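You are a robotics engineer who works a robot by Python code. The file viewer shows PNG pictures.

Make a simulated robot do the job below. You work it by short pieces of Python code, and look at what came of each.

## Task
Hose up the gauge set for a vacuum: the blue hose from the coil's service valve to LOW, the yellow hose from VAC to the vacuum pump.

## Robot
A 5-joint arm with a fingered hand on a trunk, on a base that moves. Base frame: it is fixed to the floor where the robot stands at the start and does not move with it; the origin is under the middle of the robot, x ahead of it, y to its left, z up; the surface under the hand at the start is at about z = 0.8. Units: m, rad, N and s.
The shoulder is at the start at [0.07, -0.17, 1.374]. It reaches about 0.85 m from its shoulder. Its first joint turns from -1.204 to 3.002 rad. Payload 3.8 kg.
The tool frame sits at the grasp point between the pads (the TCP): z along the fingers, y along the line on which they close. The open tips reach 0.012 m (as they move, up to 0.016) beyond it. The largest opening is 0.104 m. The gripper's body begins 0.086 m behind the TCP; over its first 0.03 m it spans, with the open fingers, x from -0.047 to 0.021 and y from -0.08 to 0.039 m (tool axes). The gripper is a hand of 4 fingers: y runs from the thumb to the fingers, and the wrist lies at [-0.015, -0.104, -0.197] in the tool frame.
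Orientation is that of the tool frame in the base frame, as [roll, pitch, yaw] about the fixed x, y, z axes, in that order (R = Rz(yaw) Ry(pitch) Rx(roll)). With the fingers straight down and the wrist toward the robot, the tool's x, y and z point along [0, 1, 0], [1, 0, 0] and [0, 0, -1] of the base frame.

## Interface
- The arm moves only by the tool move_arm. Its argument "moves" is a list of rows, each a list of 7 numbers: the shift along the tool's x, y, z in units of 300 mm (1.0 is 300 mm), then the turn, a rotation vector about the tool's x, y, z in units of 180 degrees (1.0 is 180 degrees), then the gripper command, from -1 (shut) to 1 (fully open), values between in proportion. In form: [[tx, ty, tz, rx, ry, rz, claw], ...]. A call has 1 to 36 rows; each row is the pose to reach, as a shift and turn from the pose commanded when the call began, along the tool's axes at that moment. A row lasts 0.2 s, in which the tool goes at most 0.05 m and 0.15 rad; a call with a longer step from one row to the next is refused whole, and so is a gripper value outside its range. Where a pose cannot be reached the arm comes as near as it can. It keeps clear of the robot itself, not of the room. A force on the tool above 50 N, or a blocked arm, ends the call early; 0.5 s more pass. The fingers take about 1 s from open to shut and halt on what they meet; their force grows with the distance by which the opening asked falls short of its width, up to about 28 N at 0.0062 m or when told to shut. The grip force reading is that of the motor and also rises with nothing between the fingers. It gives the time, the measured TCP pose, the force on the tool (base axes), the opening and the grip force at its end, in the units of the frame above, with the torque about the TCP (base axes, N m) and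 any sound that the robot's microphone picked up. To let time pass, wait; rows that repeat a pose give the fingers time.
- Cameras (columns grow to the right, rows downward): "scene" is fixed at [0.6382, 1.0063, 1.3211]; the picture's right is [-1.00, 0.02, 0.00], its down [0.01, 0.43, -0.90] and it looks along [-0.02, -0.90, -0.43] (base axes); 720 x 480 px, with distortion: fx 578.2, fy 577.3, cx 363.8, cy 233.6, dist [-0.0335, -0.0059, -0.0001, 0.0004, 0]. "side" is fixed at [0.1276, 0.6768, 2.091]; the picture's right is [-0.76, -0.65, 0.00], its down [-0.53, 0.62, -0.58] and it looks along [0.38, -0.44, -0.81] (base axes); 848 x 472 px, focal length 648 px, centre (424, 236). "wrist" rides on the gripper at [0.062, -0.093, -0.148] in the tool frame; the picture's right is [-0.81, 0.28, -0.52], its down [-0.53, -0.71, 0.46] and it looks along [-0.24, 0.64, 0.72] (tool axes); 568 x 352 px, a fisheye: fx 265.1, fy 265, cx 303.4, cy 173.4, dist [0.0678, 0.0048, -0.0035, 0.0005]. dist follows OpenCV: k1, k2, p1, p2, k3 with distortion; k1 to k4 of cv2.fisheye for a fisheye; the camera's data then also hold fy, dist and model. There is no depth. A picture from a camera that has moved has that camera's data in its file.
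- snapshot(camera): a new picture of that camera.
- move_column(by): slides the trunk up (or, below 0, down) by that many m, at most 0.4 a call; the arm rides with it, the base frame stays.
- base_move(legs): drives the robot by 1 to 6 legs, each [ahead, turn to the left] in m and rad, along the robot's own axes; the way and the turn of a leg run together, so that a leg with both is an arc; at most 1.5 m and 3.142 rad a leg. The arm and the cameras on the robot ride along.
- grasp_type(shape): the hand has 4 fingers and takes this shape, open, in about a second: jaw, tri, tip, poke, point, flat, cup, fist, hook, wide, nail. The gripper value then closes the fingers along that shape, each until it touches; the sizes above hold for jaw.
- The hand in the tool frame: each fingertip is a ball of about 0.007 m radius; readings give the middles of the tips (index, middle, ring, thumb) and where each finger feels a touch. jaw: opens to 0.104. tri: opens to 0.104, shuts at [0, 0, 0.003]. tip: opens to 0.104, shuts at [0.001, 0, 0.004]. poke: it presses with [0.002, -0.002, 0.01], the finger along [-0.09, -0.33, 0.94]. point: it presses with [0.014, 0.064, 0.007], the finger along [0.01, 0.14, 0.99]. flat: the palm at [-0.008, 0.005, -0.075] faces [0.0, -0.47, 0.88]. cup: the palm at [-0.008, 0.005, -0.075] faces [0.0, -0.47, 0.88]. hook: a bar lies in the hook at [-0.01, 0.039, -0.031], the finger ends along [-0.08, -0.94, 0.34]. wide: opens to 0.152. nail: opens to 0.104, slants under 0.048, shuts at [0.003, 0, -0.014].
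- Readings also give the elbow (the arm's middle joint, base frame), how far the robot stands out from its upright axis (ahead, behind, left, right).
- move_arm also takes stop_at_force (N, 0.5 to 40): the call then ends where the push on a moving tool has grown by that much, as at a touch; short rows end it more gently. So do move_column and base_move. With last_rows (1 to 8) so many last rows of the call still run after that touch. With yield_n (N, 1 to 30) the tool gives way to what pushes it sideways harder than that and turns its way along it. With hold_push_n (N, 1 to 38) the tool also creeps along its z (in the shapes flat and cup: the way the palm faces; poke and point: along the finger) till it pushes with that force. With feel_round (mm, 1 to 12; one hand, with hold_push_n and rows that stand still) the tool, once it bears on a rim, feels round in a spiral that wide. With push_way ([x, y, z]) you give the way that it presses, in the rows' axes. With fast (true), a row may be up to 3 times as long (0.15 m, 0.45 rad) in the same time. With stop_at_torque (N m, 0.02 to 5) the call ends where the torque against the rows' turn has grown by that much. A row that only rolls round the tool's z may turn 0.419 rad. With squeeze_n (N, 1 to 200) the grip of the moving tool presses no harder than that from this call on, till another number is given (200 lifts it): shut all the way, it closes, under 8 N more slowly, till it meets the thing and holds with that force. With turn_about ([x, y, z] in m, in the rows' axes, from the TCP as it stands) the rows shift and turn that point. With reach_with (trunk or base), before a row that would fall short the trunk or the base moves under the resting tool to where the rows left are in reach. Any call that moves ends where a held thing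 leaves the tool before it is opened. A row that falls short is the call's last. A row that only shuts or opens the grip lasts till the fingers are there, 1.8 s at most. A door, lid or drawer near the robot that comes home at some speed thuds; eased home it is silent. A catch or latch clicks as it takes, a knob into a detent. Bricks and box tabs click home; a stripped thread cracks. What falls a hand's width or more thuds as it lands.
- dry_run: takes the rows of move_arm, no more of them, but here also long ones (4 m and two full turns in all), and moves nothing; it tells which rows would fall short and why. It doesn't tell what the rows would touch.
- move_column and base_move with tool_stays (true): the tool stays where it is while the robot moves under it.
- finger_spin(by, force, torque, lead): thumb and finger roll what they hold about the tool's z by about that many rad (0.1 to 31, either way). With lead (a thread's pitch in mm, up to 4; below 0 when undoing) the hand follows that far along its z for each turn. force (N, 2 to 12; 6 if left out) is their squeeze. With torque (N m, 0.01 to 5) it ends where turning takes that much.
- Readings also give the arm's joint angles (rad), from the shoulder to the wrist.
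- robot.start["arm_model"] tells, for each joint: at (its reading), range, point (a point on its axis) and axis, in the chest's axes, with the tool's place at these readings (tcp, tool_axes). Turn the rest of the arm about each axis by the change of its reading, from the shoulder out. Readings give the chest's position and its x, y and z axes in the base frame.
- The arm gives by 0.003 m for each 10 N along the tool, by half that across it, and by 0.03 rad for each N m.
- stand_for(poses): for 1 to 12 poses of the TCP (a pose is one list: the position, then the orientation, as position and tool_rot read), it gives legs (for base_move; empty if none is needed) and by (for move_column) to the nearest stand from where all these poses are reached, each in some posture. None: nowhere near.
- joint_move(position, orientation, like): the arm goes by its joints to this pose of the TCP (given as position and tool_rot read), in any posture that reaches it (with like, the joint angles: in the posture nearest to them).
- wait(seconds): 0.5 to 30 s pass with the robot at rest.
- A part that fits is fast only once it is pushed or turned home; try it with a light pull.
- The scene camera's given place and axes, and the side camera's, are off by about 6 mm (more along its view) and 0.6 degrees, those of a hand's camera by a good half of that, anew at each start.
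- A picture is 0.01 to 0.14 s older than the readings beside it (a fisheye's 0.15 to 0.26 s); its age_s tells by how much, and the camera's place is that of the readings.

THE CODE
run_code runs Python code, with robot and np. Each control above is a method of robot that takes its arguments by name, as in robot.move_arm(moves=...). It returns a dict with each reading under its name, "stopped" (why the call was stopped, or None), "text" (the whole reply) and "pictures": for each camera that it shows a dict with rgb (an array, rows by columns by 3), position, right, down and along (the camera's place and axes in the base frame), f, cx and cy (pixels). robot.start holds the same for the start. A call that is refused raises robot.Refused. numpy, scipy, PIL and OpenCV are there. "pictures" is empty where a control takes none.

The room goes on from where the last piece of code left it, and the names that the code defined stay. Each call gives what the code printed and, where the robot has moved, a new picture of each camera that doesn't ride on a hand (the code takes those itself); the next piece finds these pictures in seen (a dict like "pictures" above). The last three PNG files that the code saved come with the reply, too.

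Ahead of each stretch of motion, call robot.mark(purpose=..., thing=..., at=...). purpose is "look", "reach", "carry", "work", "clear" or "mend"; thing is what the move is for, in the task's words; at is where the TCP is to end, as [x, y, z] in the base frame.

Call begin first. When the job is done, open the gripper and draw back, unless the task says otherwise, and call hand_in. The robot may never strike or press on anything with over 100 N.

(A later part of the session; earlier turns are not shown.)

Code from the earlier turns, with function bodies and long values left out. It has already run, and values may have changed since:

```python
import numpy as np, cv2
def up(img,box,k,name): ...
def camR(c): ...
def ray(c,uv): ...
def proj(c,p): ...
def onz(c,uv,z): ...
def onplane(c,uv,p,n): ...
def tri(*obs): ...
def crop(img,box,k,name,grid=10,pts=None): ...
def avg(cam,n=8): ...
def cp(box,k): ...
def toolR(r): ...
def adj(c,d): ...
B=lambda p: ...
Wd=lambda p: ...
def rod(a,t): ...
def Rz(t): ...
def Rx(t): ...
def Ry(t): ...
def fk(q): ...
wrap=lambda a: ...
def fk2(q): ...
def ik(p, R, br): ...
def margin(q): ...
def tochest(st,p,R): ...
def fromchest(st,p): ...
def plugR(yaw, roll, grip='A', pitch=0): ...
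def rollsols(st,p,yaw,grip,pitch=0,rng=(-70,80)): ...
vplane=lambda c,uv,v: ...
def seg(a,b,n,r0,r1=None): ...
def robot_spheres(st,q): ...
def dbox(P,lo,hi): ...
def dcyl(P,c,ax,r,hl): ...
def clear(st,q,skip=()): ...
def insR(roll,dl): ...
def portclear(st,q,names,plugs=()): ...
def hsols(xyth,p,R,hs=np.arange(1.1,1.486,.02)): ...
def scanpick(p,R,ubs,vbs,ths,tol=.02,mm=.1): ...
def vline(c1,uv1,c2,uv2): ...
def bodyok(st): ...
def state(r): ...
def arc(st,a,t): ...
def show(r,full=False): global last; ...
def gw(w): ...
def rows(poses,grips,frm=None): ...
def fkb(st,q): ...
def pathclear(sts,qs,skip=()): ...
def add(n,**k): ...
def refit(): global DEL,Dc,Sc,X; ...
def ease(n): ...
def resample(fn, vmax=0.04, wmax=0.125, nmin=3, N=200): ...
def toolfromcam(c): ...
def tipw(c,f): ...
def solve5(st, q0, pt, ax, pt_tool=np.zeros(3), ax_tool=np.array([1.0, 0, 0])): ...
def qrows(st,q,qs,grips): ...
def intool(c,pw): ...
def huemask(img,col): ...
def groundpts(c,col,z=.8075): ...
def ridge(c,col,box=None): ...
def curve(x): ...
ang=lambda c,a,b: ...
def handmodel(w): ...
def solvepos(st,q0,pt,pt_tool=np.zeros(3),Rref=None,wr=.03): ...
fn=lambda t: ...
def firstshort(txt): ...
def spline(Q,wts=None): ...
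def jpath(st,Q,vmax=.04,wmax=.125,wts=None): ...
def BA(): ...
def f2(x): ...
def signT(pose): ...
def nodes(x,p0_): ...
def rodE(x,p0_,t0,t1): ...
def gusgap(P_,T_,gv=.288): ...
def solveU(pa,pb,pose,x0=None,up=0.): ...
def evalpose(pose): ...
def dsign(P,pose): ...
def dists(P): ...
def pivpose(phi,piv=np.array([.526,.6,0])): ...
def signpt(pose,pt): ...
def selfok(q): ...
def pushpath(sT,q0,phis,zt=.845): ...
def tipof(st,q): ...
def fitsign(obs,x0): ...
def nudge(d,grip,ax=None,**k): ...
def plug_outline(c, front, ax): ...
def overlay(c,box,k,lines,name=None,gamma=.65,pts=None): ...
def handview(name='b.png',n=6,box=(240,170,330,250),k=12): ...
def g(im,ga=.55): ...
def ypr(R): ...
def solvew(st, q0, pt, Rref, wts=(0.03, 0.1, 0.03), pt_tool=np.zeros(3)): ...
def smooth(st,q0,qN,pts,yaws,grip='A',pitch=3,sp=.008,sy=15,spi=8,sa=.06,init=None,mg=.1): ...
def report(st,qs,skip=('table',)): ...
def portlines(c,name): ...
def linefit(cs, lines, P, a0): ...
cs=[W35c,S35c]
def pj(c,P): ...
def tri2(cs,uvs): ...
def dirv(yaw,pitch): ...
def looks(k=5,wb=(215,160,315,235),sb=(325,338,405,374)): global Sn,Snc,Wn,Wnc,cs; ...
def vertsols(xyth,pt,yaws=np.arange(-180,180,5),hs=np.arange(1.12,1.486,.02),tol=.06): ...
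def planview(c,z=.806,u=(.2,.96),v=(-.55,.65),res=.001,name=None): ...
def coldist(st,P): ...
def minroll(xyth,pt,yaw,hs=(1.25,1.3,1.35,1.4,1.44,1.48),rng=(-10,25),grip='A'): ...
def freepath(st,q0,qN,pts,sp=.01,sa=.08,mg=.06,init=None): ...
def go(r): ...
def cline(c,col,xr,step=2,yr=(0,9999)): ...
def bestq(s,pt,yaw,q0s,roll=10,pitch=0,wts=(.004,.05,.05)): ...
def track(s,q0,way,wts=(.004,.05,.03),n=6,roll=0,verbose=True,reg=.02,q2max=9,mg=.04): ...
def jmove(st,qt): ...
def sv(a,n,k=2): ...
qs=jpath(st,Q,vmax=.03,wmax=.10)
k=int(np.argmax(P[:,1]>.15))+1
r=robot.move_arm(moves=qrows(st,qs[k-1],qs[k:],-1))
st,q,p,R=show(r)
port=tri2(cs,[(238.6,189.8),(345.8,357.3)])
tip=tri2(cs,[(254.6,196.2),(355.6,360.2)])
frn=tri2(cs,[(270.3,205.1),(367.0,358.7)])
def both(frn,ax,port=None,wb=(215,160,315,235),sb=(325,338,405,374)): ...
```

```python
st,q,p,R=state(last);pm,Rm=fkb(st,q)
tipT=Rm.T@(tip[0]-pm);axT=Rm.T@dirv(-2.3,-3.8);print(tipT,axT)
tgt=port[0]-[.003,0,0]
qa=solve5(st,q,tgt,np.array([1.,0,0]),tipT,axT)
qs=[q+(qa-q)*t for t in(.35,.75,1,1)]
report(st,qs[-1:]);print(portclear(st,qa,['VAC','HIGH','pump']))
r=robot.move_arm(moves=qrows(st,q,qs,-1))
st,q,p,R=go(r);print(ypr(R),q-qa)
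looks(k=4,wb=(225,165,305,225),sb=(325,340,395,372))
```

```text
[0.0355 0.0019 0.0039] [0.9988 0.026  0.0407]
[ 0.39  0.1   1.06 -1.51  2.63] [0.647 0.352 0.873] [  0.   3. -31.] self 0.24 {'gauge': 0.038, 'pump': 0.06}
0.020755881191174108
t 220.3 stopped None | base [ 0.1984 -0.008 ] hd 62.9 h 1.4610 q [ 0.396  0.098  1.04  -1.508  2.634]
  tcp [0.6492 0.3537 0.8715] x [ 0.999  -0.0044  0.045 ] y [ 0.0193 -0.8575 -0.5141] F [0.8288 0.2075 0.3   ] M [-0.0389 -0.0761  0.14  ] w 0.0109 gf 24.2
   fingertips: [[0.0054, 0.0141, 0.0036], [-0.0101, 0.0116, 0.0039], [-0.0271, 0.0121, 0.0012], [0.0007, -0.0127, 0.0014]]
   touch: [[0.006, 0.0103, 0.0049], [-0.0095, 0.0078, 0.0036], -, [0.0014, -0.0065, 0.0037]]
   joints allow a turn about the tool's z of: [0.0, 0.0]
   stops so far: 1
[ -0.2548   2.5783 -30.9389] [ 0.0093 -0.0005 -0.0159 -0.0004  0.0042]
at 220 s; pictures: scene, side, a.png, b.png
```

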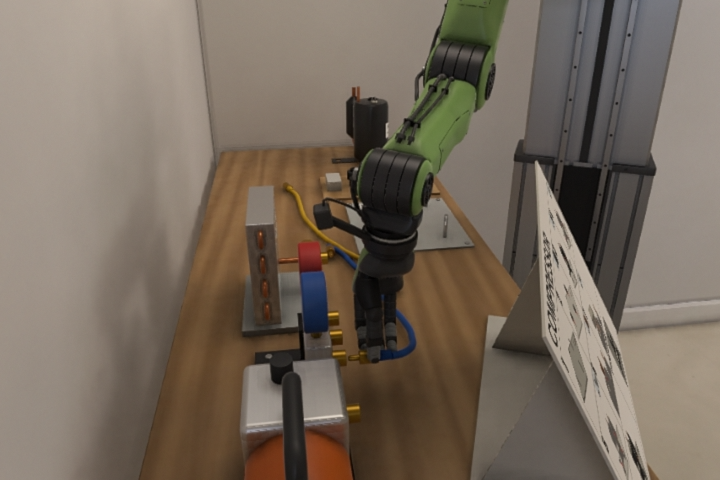

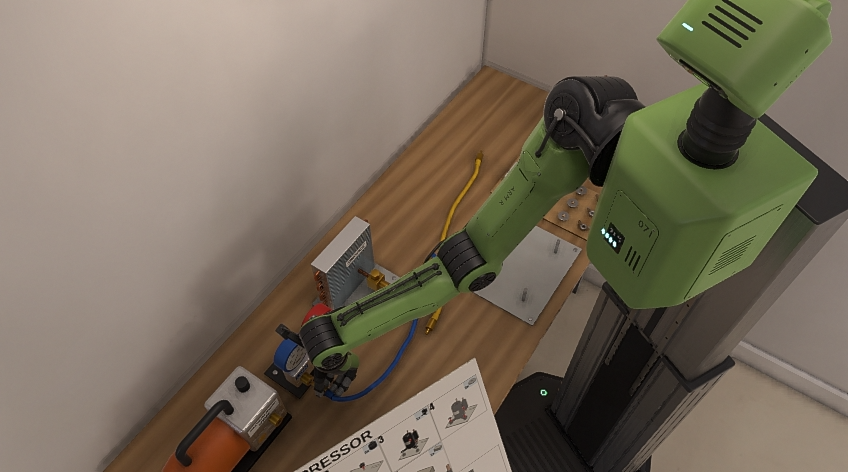

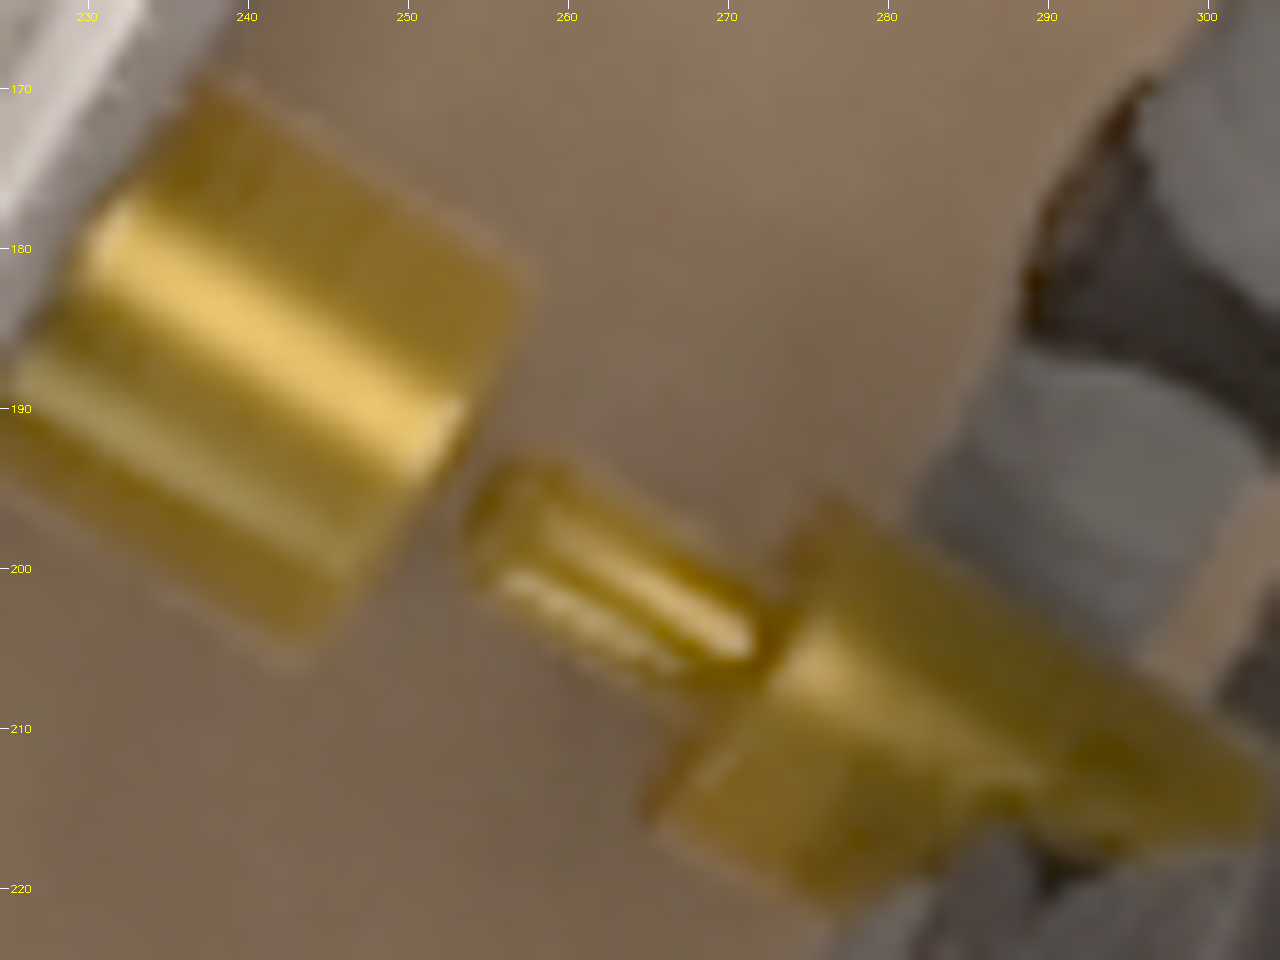

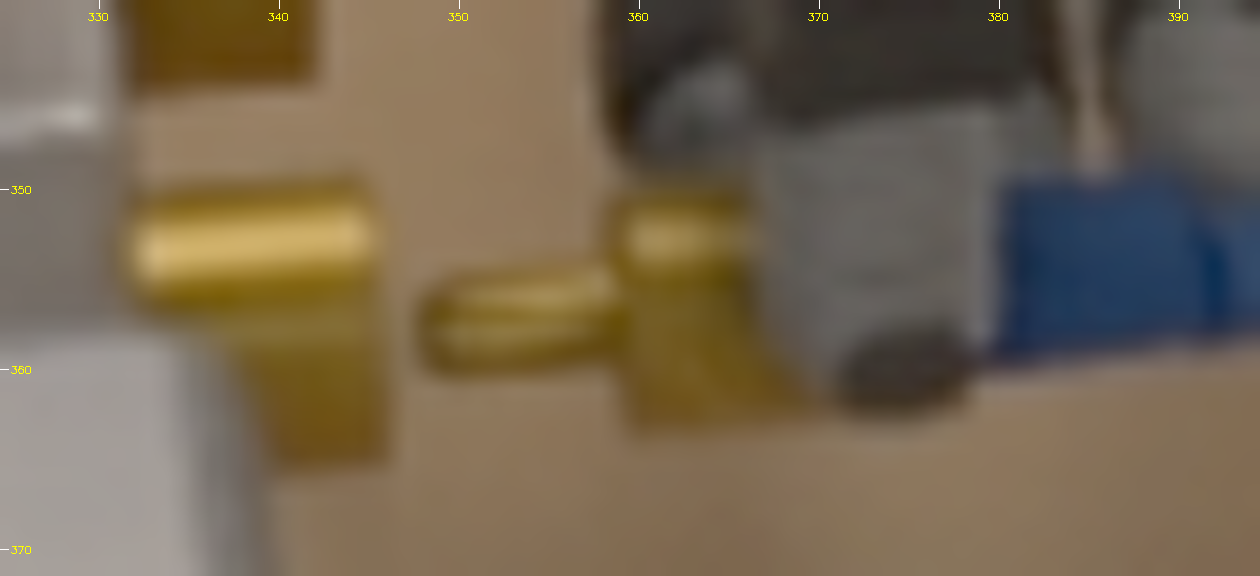

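```python
def inspath(st,q,tipT,axT,offs):
    pm,Rm=fkb(st,q);t0=pm+Rm@tipT;ax=Rm@axT;out=[];qq=q
    for o in offs:
        qq=solve5(st,qq,t0+np.array(o),ax,tipT,axT);out.append(qq)
    return out
st,q,p,R=state(last)
qs=inspath(st,q,tipT,axT,[(.001,0,.0008)]+[(x,0,.0008) for x in np.arange(.004,.0205,.004)])
report(st,qs);print([round(portclear(st,x,['VAC','HIGH','pump']),3) for x in qs])
robot.mark(purpose='work',thing='blue hose into LOW',at=[float(x) for x in Wd(fkb(st,qs[-2])[0])])
r=robot.move_arm(moves=qrows(st,q,qs,-1),stop_at_force=10)
st,q,p,R=show(r);print(ypr(R))
looks(k=3,wb=(225,165,305,225),sb=(325,340,395,372))
```

```text
[ 0.4   0.1   1.04 -1.51  2.63] [0.649 0.353 0.873] [ -0.   3. -31.] self 0.24 {'gauge': 0.037, 'pump': 0.059}
[ 0.41  0.1   1.02 -1.51  2.63] [0.652 0.353 0.873] [ -0.   3. -31.] self 0.24 {'gauge': 0.034, 'pump': 0.057}
[ 0.42  0.11  1.   -1.51  2.63] [0.656 0.353 0.873] [ -0.   3. -30.] self 0.25 {'gauge': 0.03, 'pump': 0.053}
[ 0.43  0.11  0.98 -1.5   2.62] [0.66  0.353 0.873] [ -0.   3. -30.] self 0.25 {'gauge': 0.026, 'pump': 0.051}
[ 0.45  0.12  0.96 -1.5   2.62] [0.664 0.353 0.873] [ -0.   3. -29.] self 0.26 {'gauge': 0.022, 'pump': 0.048}
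[ 0.46  0.12  0.93 -1.5   2.61] [0.668 0.353 0.873] [ -0.   3. -29.] self 0.26 {'gauge': 0.018, 'pump': 0.045}
[0.02, 0.017, 0.013, 0.01, 0.006, 0.003]
t 222.0 stopped None | base [ 0.1984 -0.0079] hd 62.9 h 1.4613 q [ 0.456  0.117  0.942 -1.497  2.613]
  tcp [0.6648 0.3536 0.8748] x [0.9991 0.0016 0.043 ] y [ 0.0222 -0.8744 -0.4848] F [-7.1273 -1.6035  0.7   ] M [-0.0156 -0.0485  0.07  ] w 0.0108 gf 24.1
   fingertips: [[0.0054, 0.0141, 0.0036], [-0.0101, 0.0116, 0.0039], [-0.0276, 0.013, 0.0011], [0.0007, -0.0127, 0.0014]]
   touch: [[0.0058, 0.0102, 0.0035], [-0.0101, 0.0091, 0.004], -, [0.0002, -0.0067, 0.0024]]
   joints allow a turn about the tool's z of: [0.0, 0.0]
   stops so far: 1
[  0.089    2.4637 -28.9962]
at 222 s; pictures: scene, side, a.png, b.png
```

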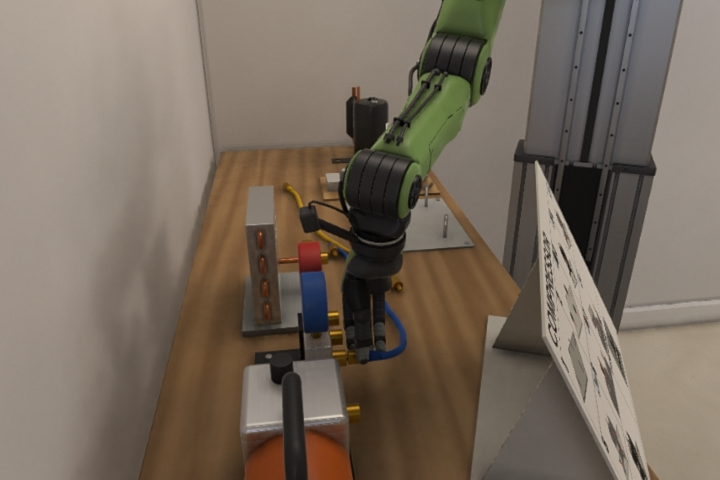

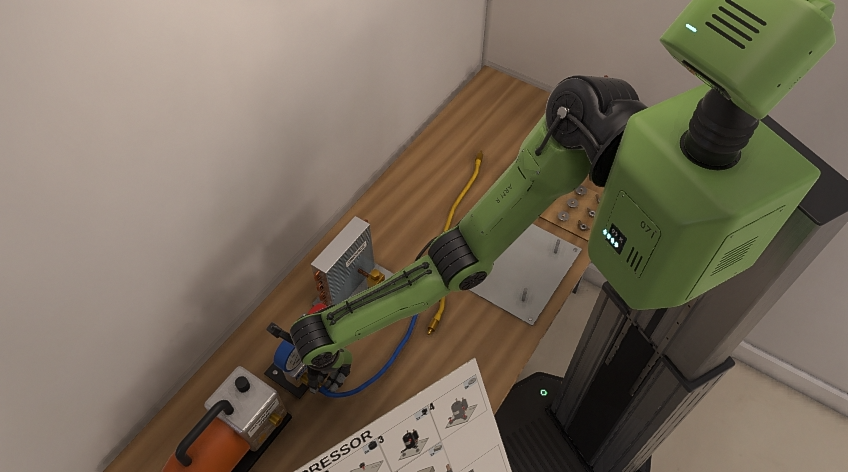

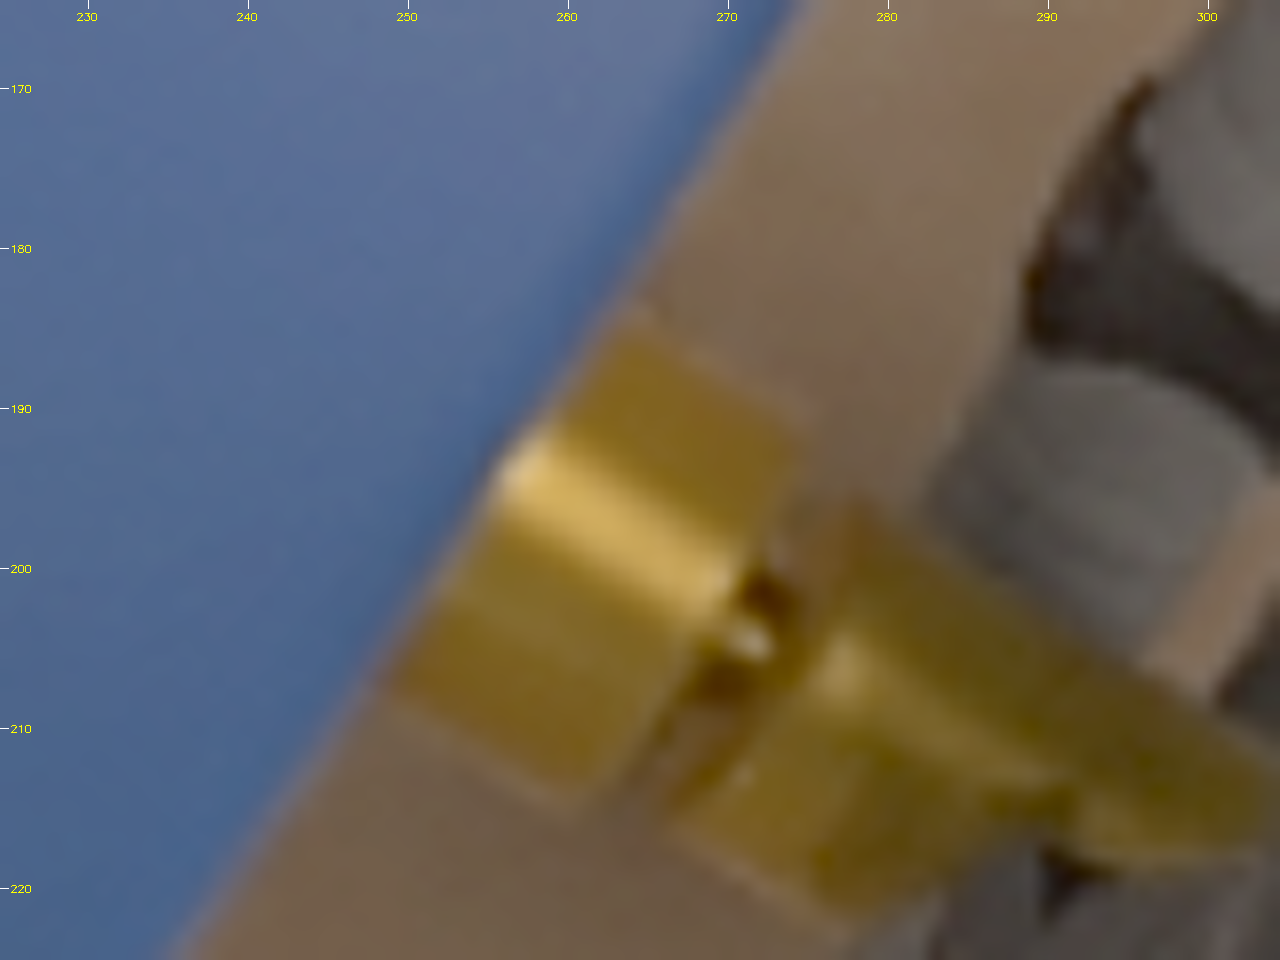

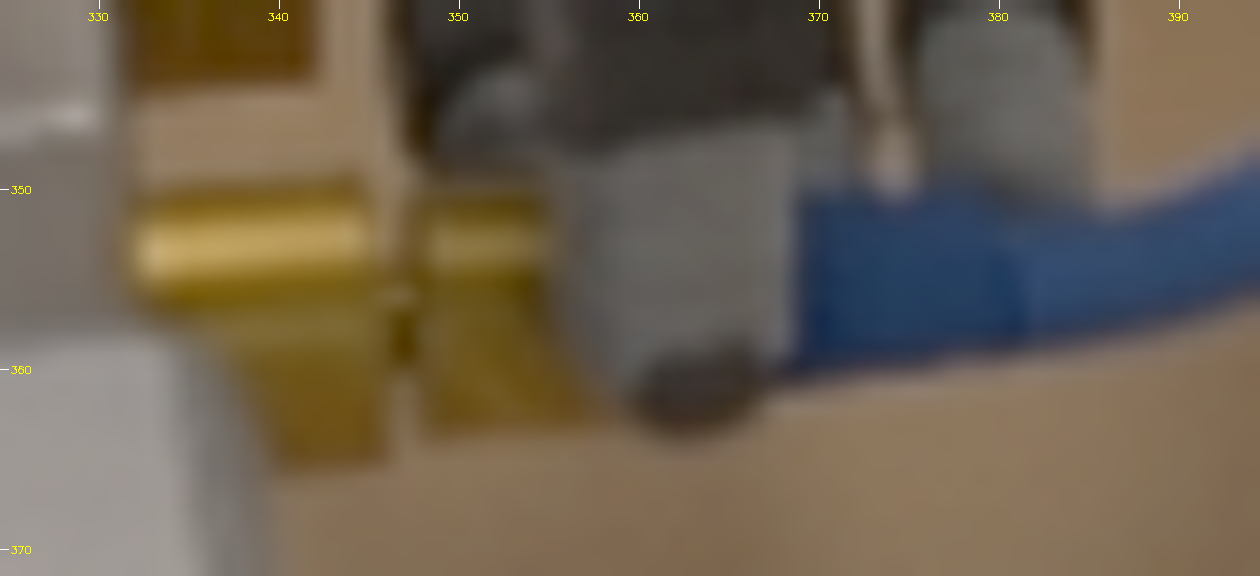

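```python
st,q,p,R=state(last)
qs=inspath(st,q,tipT,axT,[(x,0,0) for x in (.0015,.003,.0045)])
r=robot.move_arm(moves=qrows(st,q,qs,-1),stop_at_force=12)
st,q,p,R=show(r,);print(ypr(R))
looks(k=3,wb=(225,165,305,225),sb=(325,340,395,372))
```

```text
t 223.2 stopped None | base [ 0.1983 -0.008 ] hd 62.9 h 1.4613 q [ 0.471  0.12   0.918 -1.497  2.609]
  tcp [0.6679 0.354  0.8735] x [0.9992 0.0045 0.04  ] y [ 0.0232 -0.8767 -0.4804] F [-9.8465 -2.5014  2.    ] M [-0.0176  0.0221  0.07  ] w 0.0108 gf 23.6
   fingertips: [[0.0054, 0.0141, 0.0036], [-0.0121, 0.0116, 0.004], [-0.0264, 0.0125, 0.0011], [0.0007, -0.0127, 0.0014]]
   touch: [[0.0063, 0.0095, 0.0038], [-0.0109, 0.009, 0.004], -, [-0.0002, -0.0073, 0.0024]]
   joints allow a turn about the tool's z of: [0.0, 0.0]
   heard: snap
   stops so far: 1
[  0.2609   2.2918 -28.714 ]
at 223 s; pictures: scene, side, a.png, b.png
```

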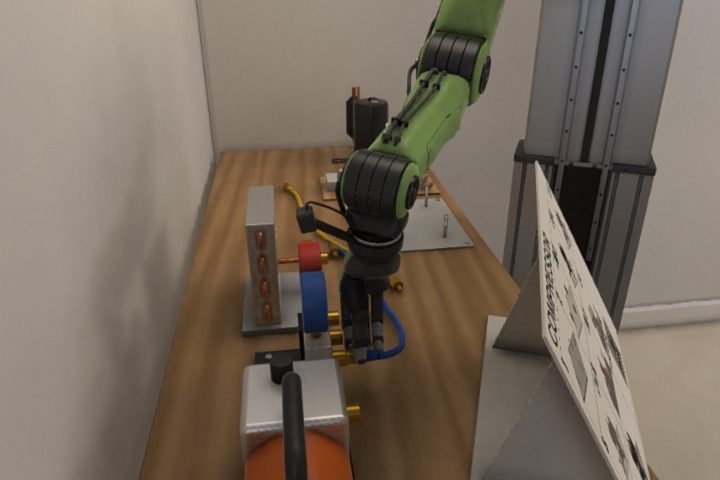

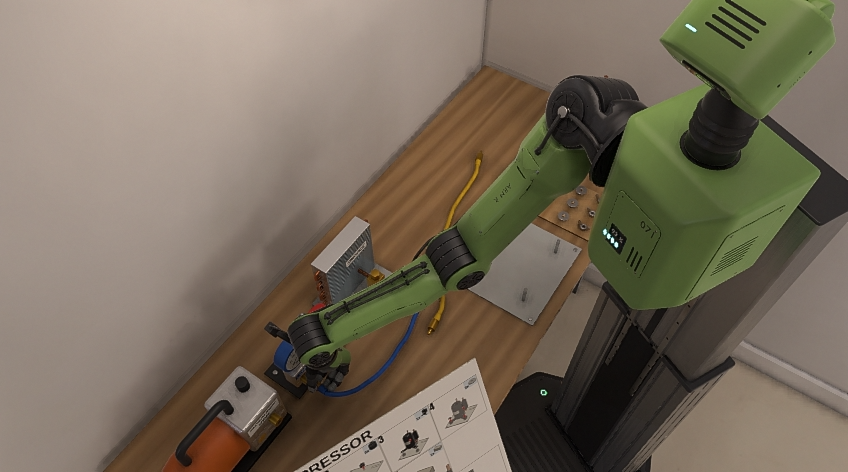

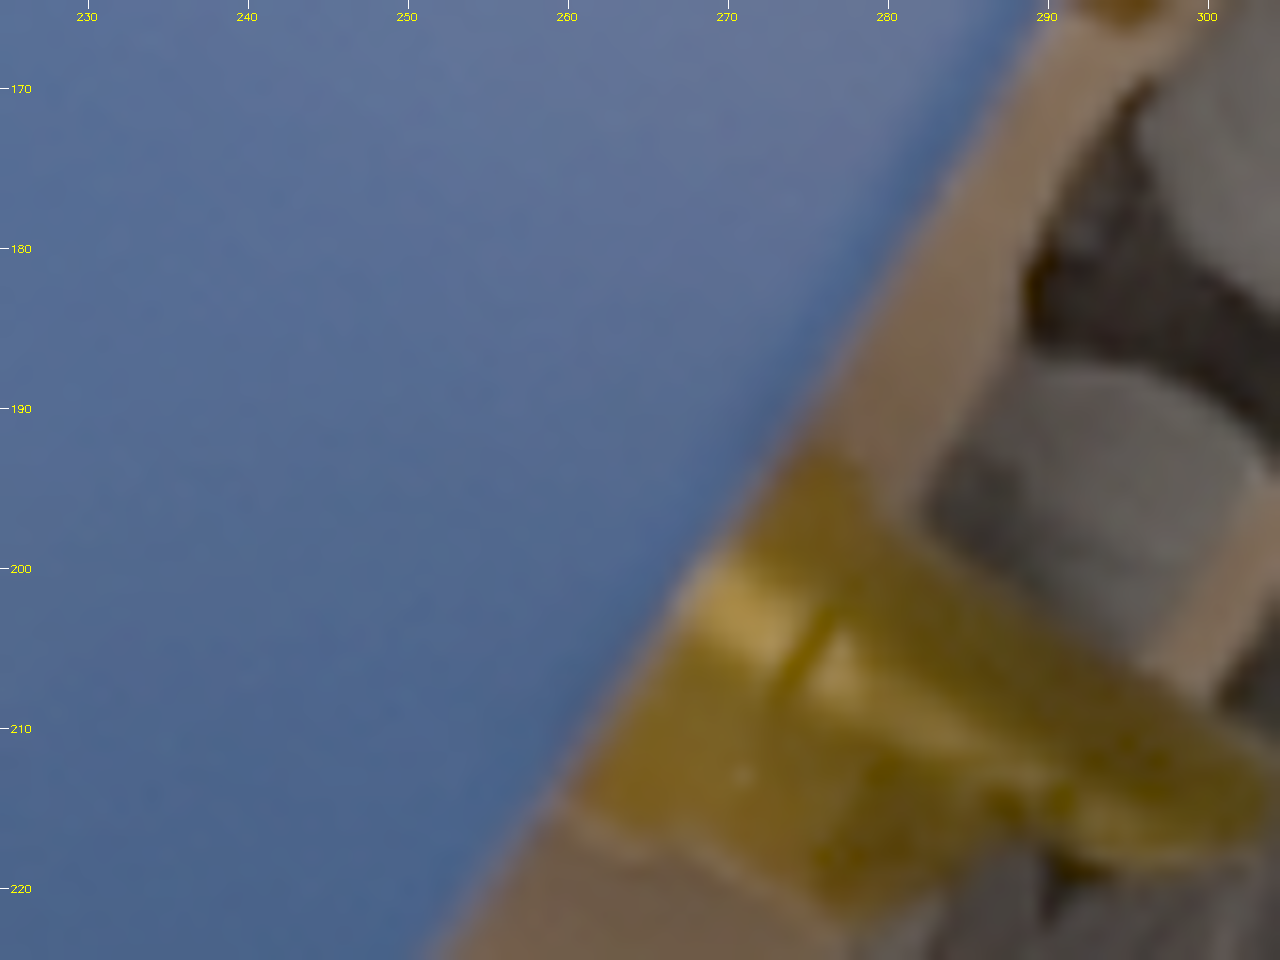

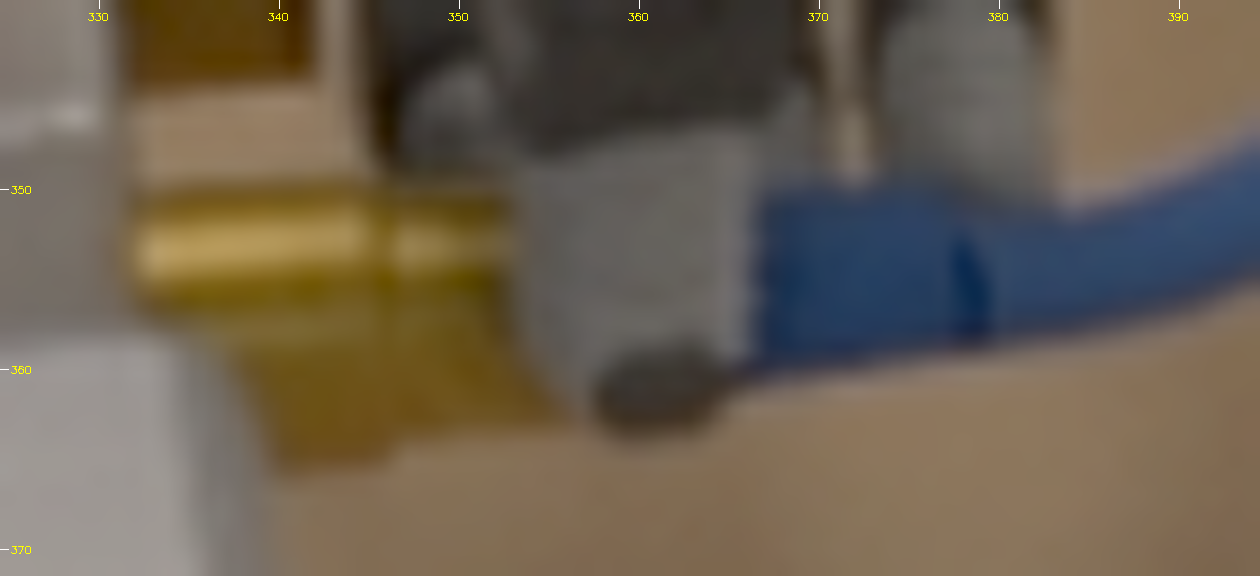

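```python
st,q,p,R=state(last)
qs=inspath(st,q,tipT,axT,[(x,0,0) for x in (-.0013,-.0025,-.0025,-.0025)])
r=robot.move_arm(moves=qrows(st,q,qs,-1))
st,q,p,R=go(r)
looks(k=3,wb=(225,165,305,225),sb=(325,340,395,372))
```

```text
t 224.0 stopped None | base [ 0.1981 -0.0058] hd 62.9 h 1.4613 q [ 0.466  0.12   0.929 -1.503  2.609]
  tcp [0.6677 0.3538 0.8738] x [0.9992 0.0016 0.041 ] y [ 0.0211 -0.8768 -0.4804] F [-6.384  -0.3797 -1.8   ] M [-0.0165  0.0321  0.07  ] w 0.0108 gf 23.7
   mean force: [-6.81, -1.71, -0.5]
   fingertips: [[0.0054, 0.0141, 0.0036], [-0.0121, 0.0116, 0.004], [-0.0264, 0.0125, 0.0011], [0.0007, -0.0127, 0.0014]]
   touch: [[0.0064, 0.0095, 0.0042], [-0.01, 0.0092, 0.0045], -, [0.0013, -0.0067, 0.0031]]
   joints allow a turn about the tool's z of: [0.0, 0.0]
   stops so far: 1
at 224 s; pictures: scene, side, a.png, b.png
```

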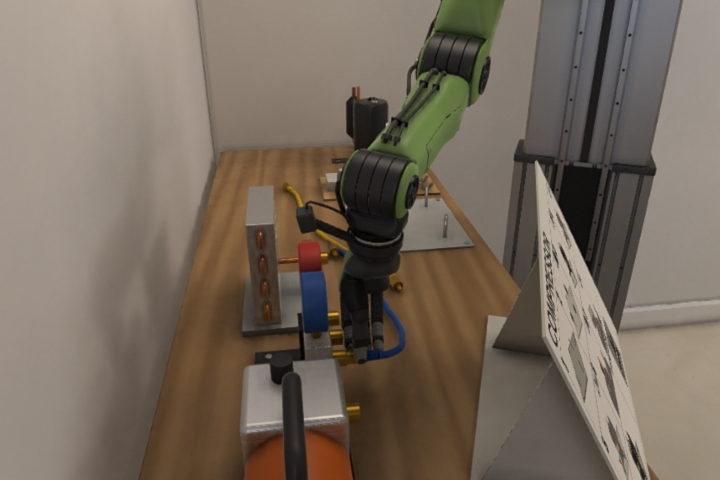

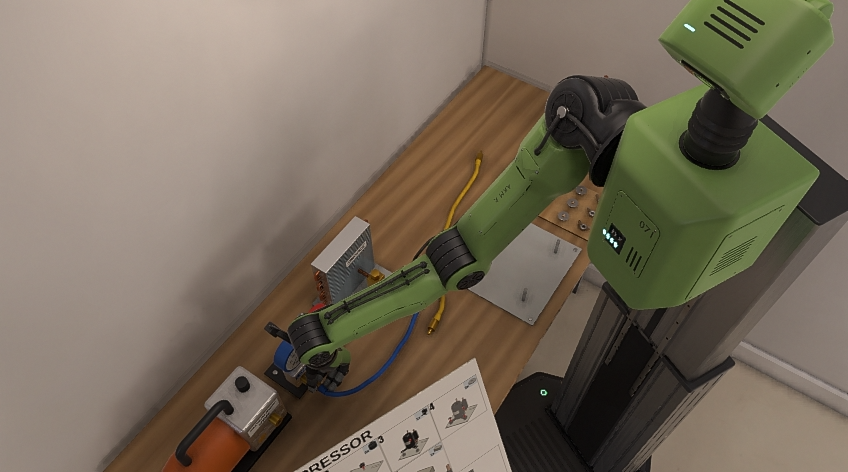

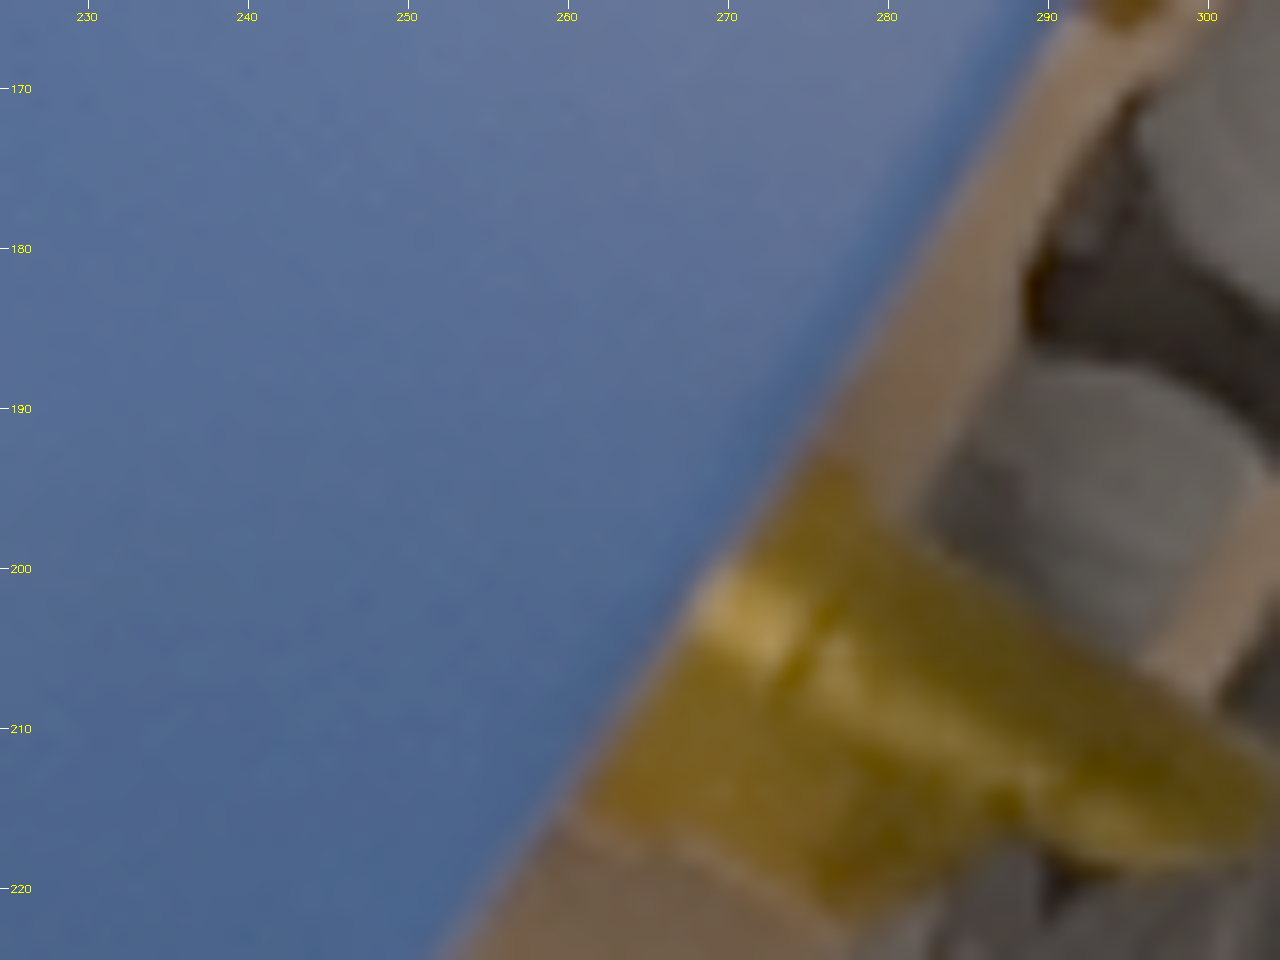

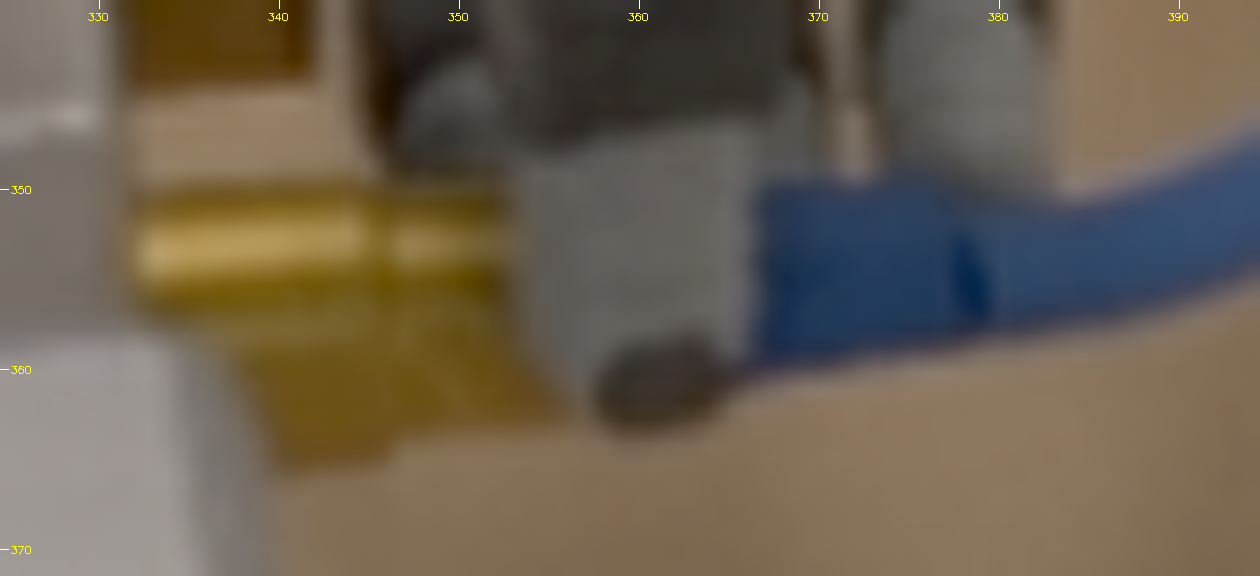

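```python
st,q,p,R=state(last)
qs=inspath(st,q,tipT,axT,[(x,0,0) for x in (-.0015,-.003,-.004,-.004,-.004)])
r=robot.move_arm(moves=qrows(st,q,qs,-1))
st,q,p,R=go(r)
looks(k=3,wb=(225,165,305,225),sb=(325,340,395,372))
```

```text
t 225.1 stopped None | base [ 0.2006 -0.0076] hd 62.9 h 1.4618 q [ 0.452  0.119  0.953 -1.501  2.615]
  tcp [0.6683 0.3553 0.8731] x [0.999  0.0016 0.045 ] y [ 0.0234 -0.8719 -0.4891] F [ 0.0025  0.9055 -0.3   ] M [-0.0233 -0.0275  0.1   ] w 0.0111 gf 24.4
   mean force: [-0.38, -0.16, -0.49]
   fingertips: [[0.0054, 0.0141, 0.0036], [-0.0105, 0.0121, 0.0042], [-0.0273, 0.0116, 0.0002], [0.0007, -0.0127, 0.0014]]
   touch: [[0.0059, 0.0097, 0.0035], [-0.0096, 0.008, 0.0041], -, [0.0005, -0.0064, 0.0029]]
   joints allow a turn about the tool's z of: [0.0, 0.0]
   stops so far: 1
at 225 s; pictures: scene, side, a.png, b.png
```

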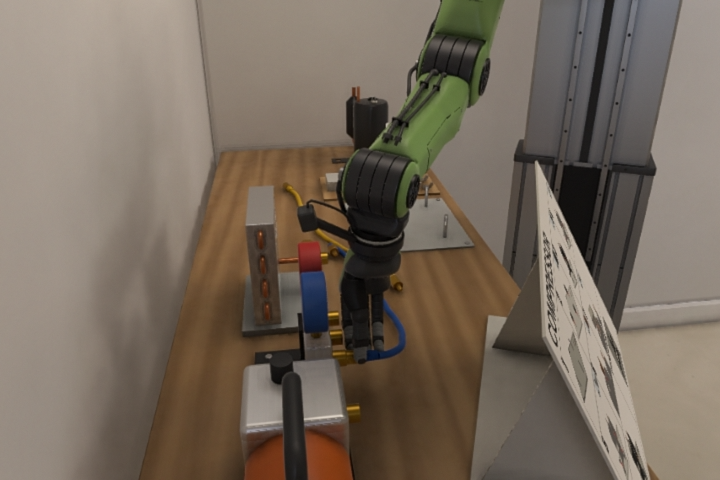

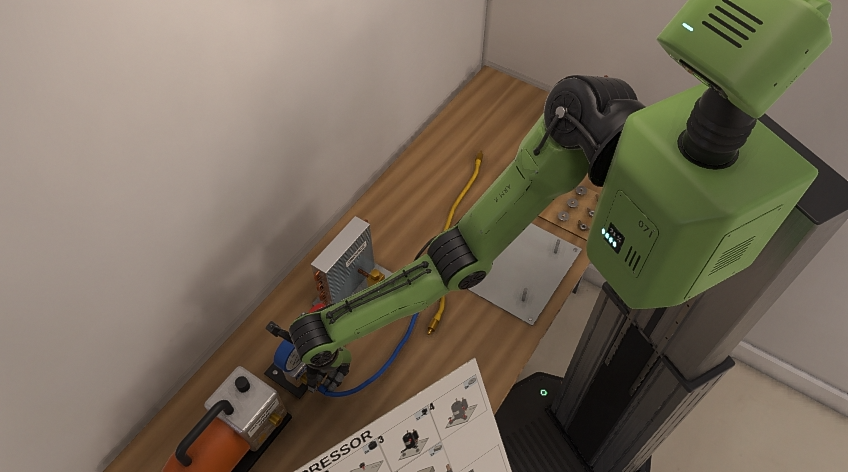

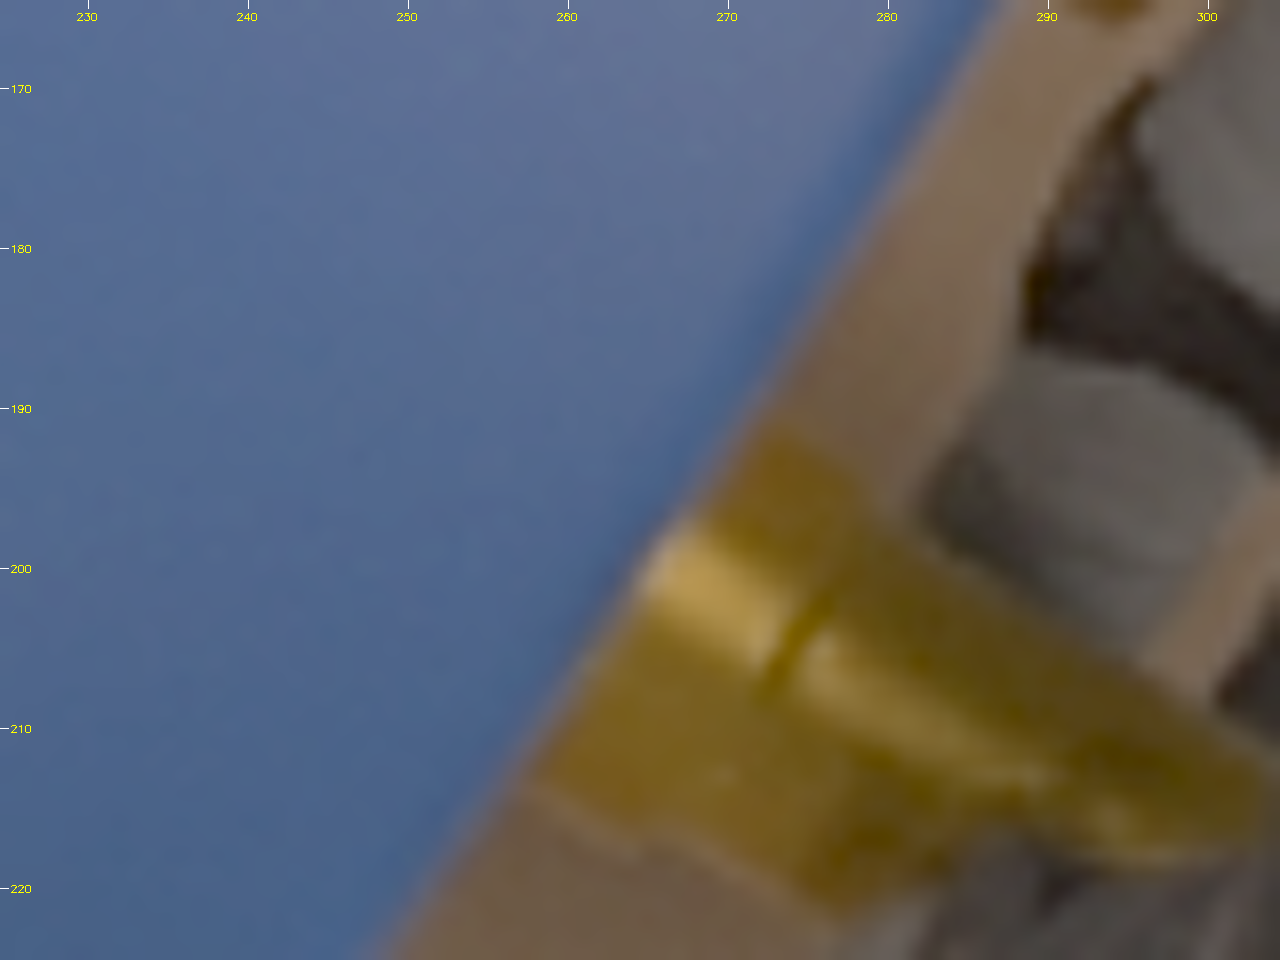

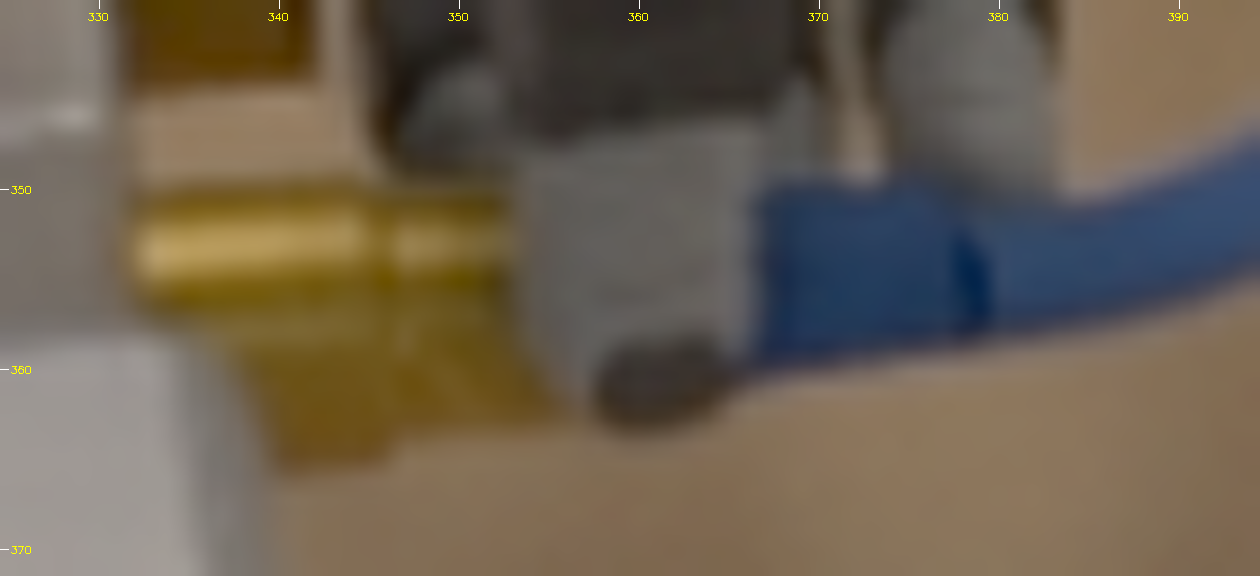

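```python
st,q,p,R=state(last);p_before=p.copy()
qs=inspath(st,q,tipT,axT,[(x,0,0) for x in (-.0015,-.003,-.003,-.003)])
r=robot.move_arm(moves=qrows(st,q,qs,-1))
st,q,p,R=go(r)
looks(k=2,wb=(225,165,305,225),sb=(325,340,395,372))
Fm=B(r['mean force']) if 'mean force' in r else B(r['force']);print(Fm,p-p_before)
pm,Rm=fkb(st,q)
Q=[q]+inspath(st,q,tipT,axT,[(.002,0,0),(.001,0,0),(-.006,-.007,.014),(-.02,-.018,.04),(-.035,-.035,.07)])
report(st,Q);print([round(portclear(st,x,['VAC','HIGH','pump']),3) for x in Q])
```

```text
t 226.0 stopped None | base [ 0.2008 -0.006 ] hd 62.9 h 1.4624 q [ 0.442  0.117  0.972 -1.499  2.615]
  tcp [0.6678 0.3554 0.8731] x [0.9988 0.0035 0.048 ] y [ 0.0269 -0.8679 -0.496 ] F [ 4.2271 -0.8842 -0.5   ] M [-0.0565 -0.054   0.07  ] w 0.0111 gf 24.4
   mean force: [4.32, 0.43, -0.49]
   fingertips: [[0.0054, 0.0141, 0.0036], [-0.0105, 0.0121, 0.0042], [-0.0273, 0.0116, 0.0002], [0.0007, -0.0127, 0.0014]]
   touch: [[0.0063, 0.0096, 0.0046], [-0.0099, 0.0076, 0.0041], -, [0.001, -0.0056, 0.0028]]
   joints allow a turn about the tool's z of: [0.0, 0.0]
   stops so far: 1
[ 4.3409 -0.0618 -0.49  ] [-0.0005  0.0001  0.    ]
[ 0.44  0.12  0.97 -1.5   2.62] [0.667 0.356 0.876] [  0.   3. -30.] self 0.26 {'gauge': 0.018, 'pump': 0.044}
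[ 0.45  0.12  0.96 -1.5   2.61] [0.669 0.356 0.876] [  0.   3. -30.] self 0.26 {'gauge': 0.016, 'pump': 0.042}
[ 0.45  0.12  0.97 -1.5   2.61] [0.668 0.356 0.876] [  0.   3. -30.] self 0.26 {'gauge': 0.017, 'pump': 0.043}
[ 0.4   0.12  1.09 -1.58  2.62] [0.661 0.349 0.89 ] [  0.   3. -29.] self 0.26 {'gauge': 0.024, 'pump': 0.053}
[ 0.33  0.11  1.29 -1.71  2.63] [0.647 0.338 0.916] [  0.   3. -29.] self 0.25 {'gauge': 0.04, 'pump': 0.071}
[ 0.27  0.11  1.49 -1.85  2.63] [0.632 0.321 0.946] [  0.   3. -29.] self 0.25 {'gauge': 0.057}
[0.006, 0.005, 0.005, 0.013, 0.032, 0.063]
at 226 s; pictures: scene, side, a.png, b.png
```

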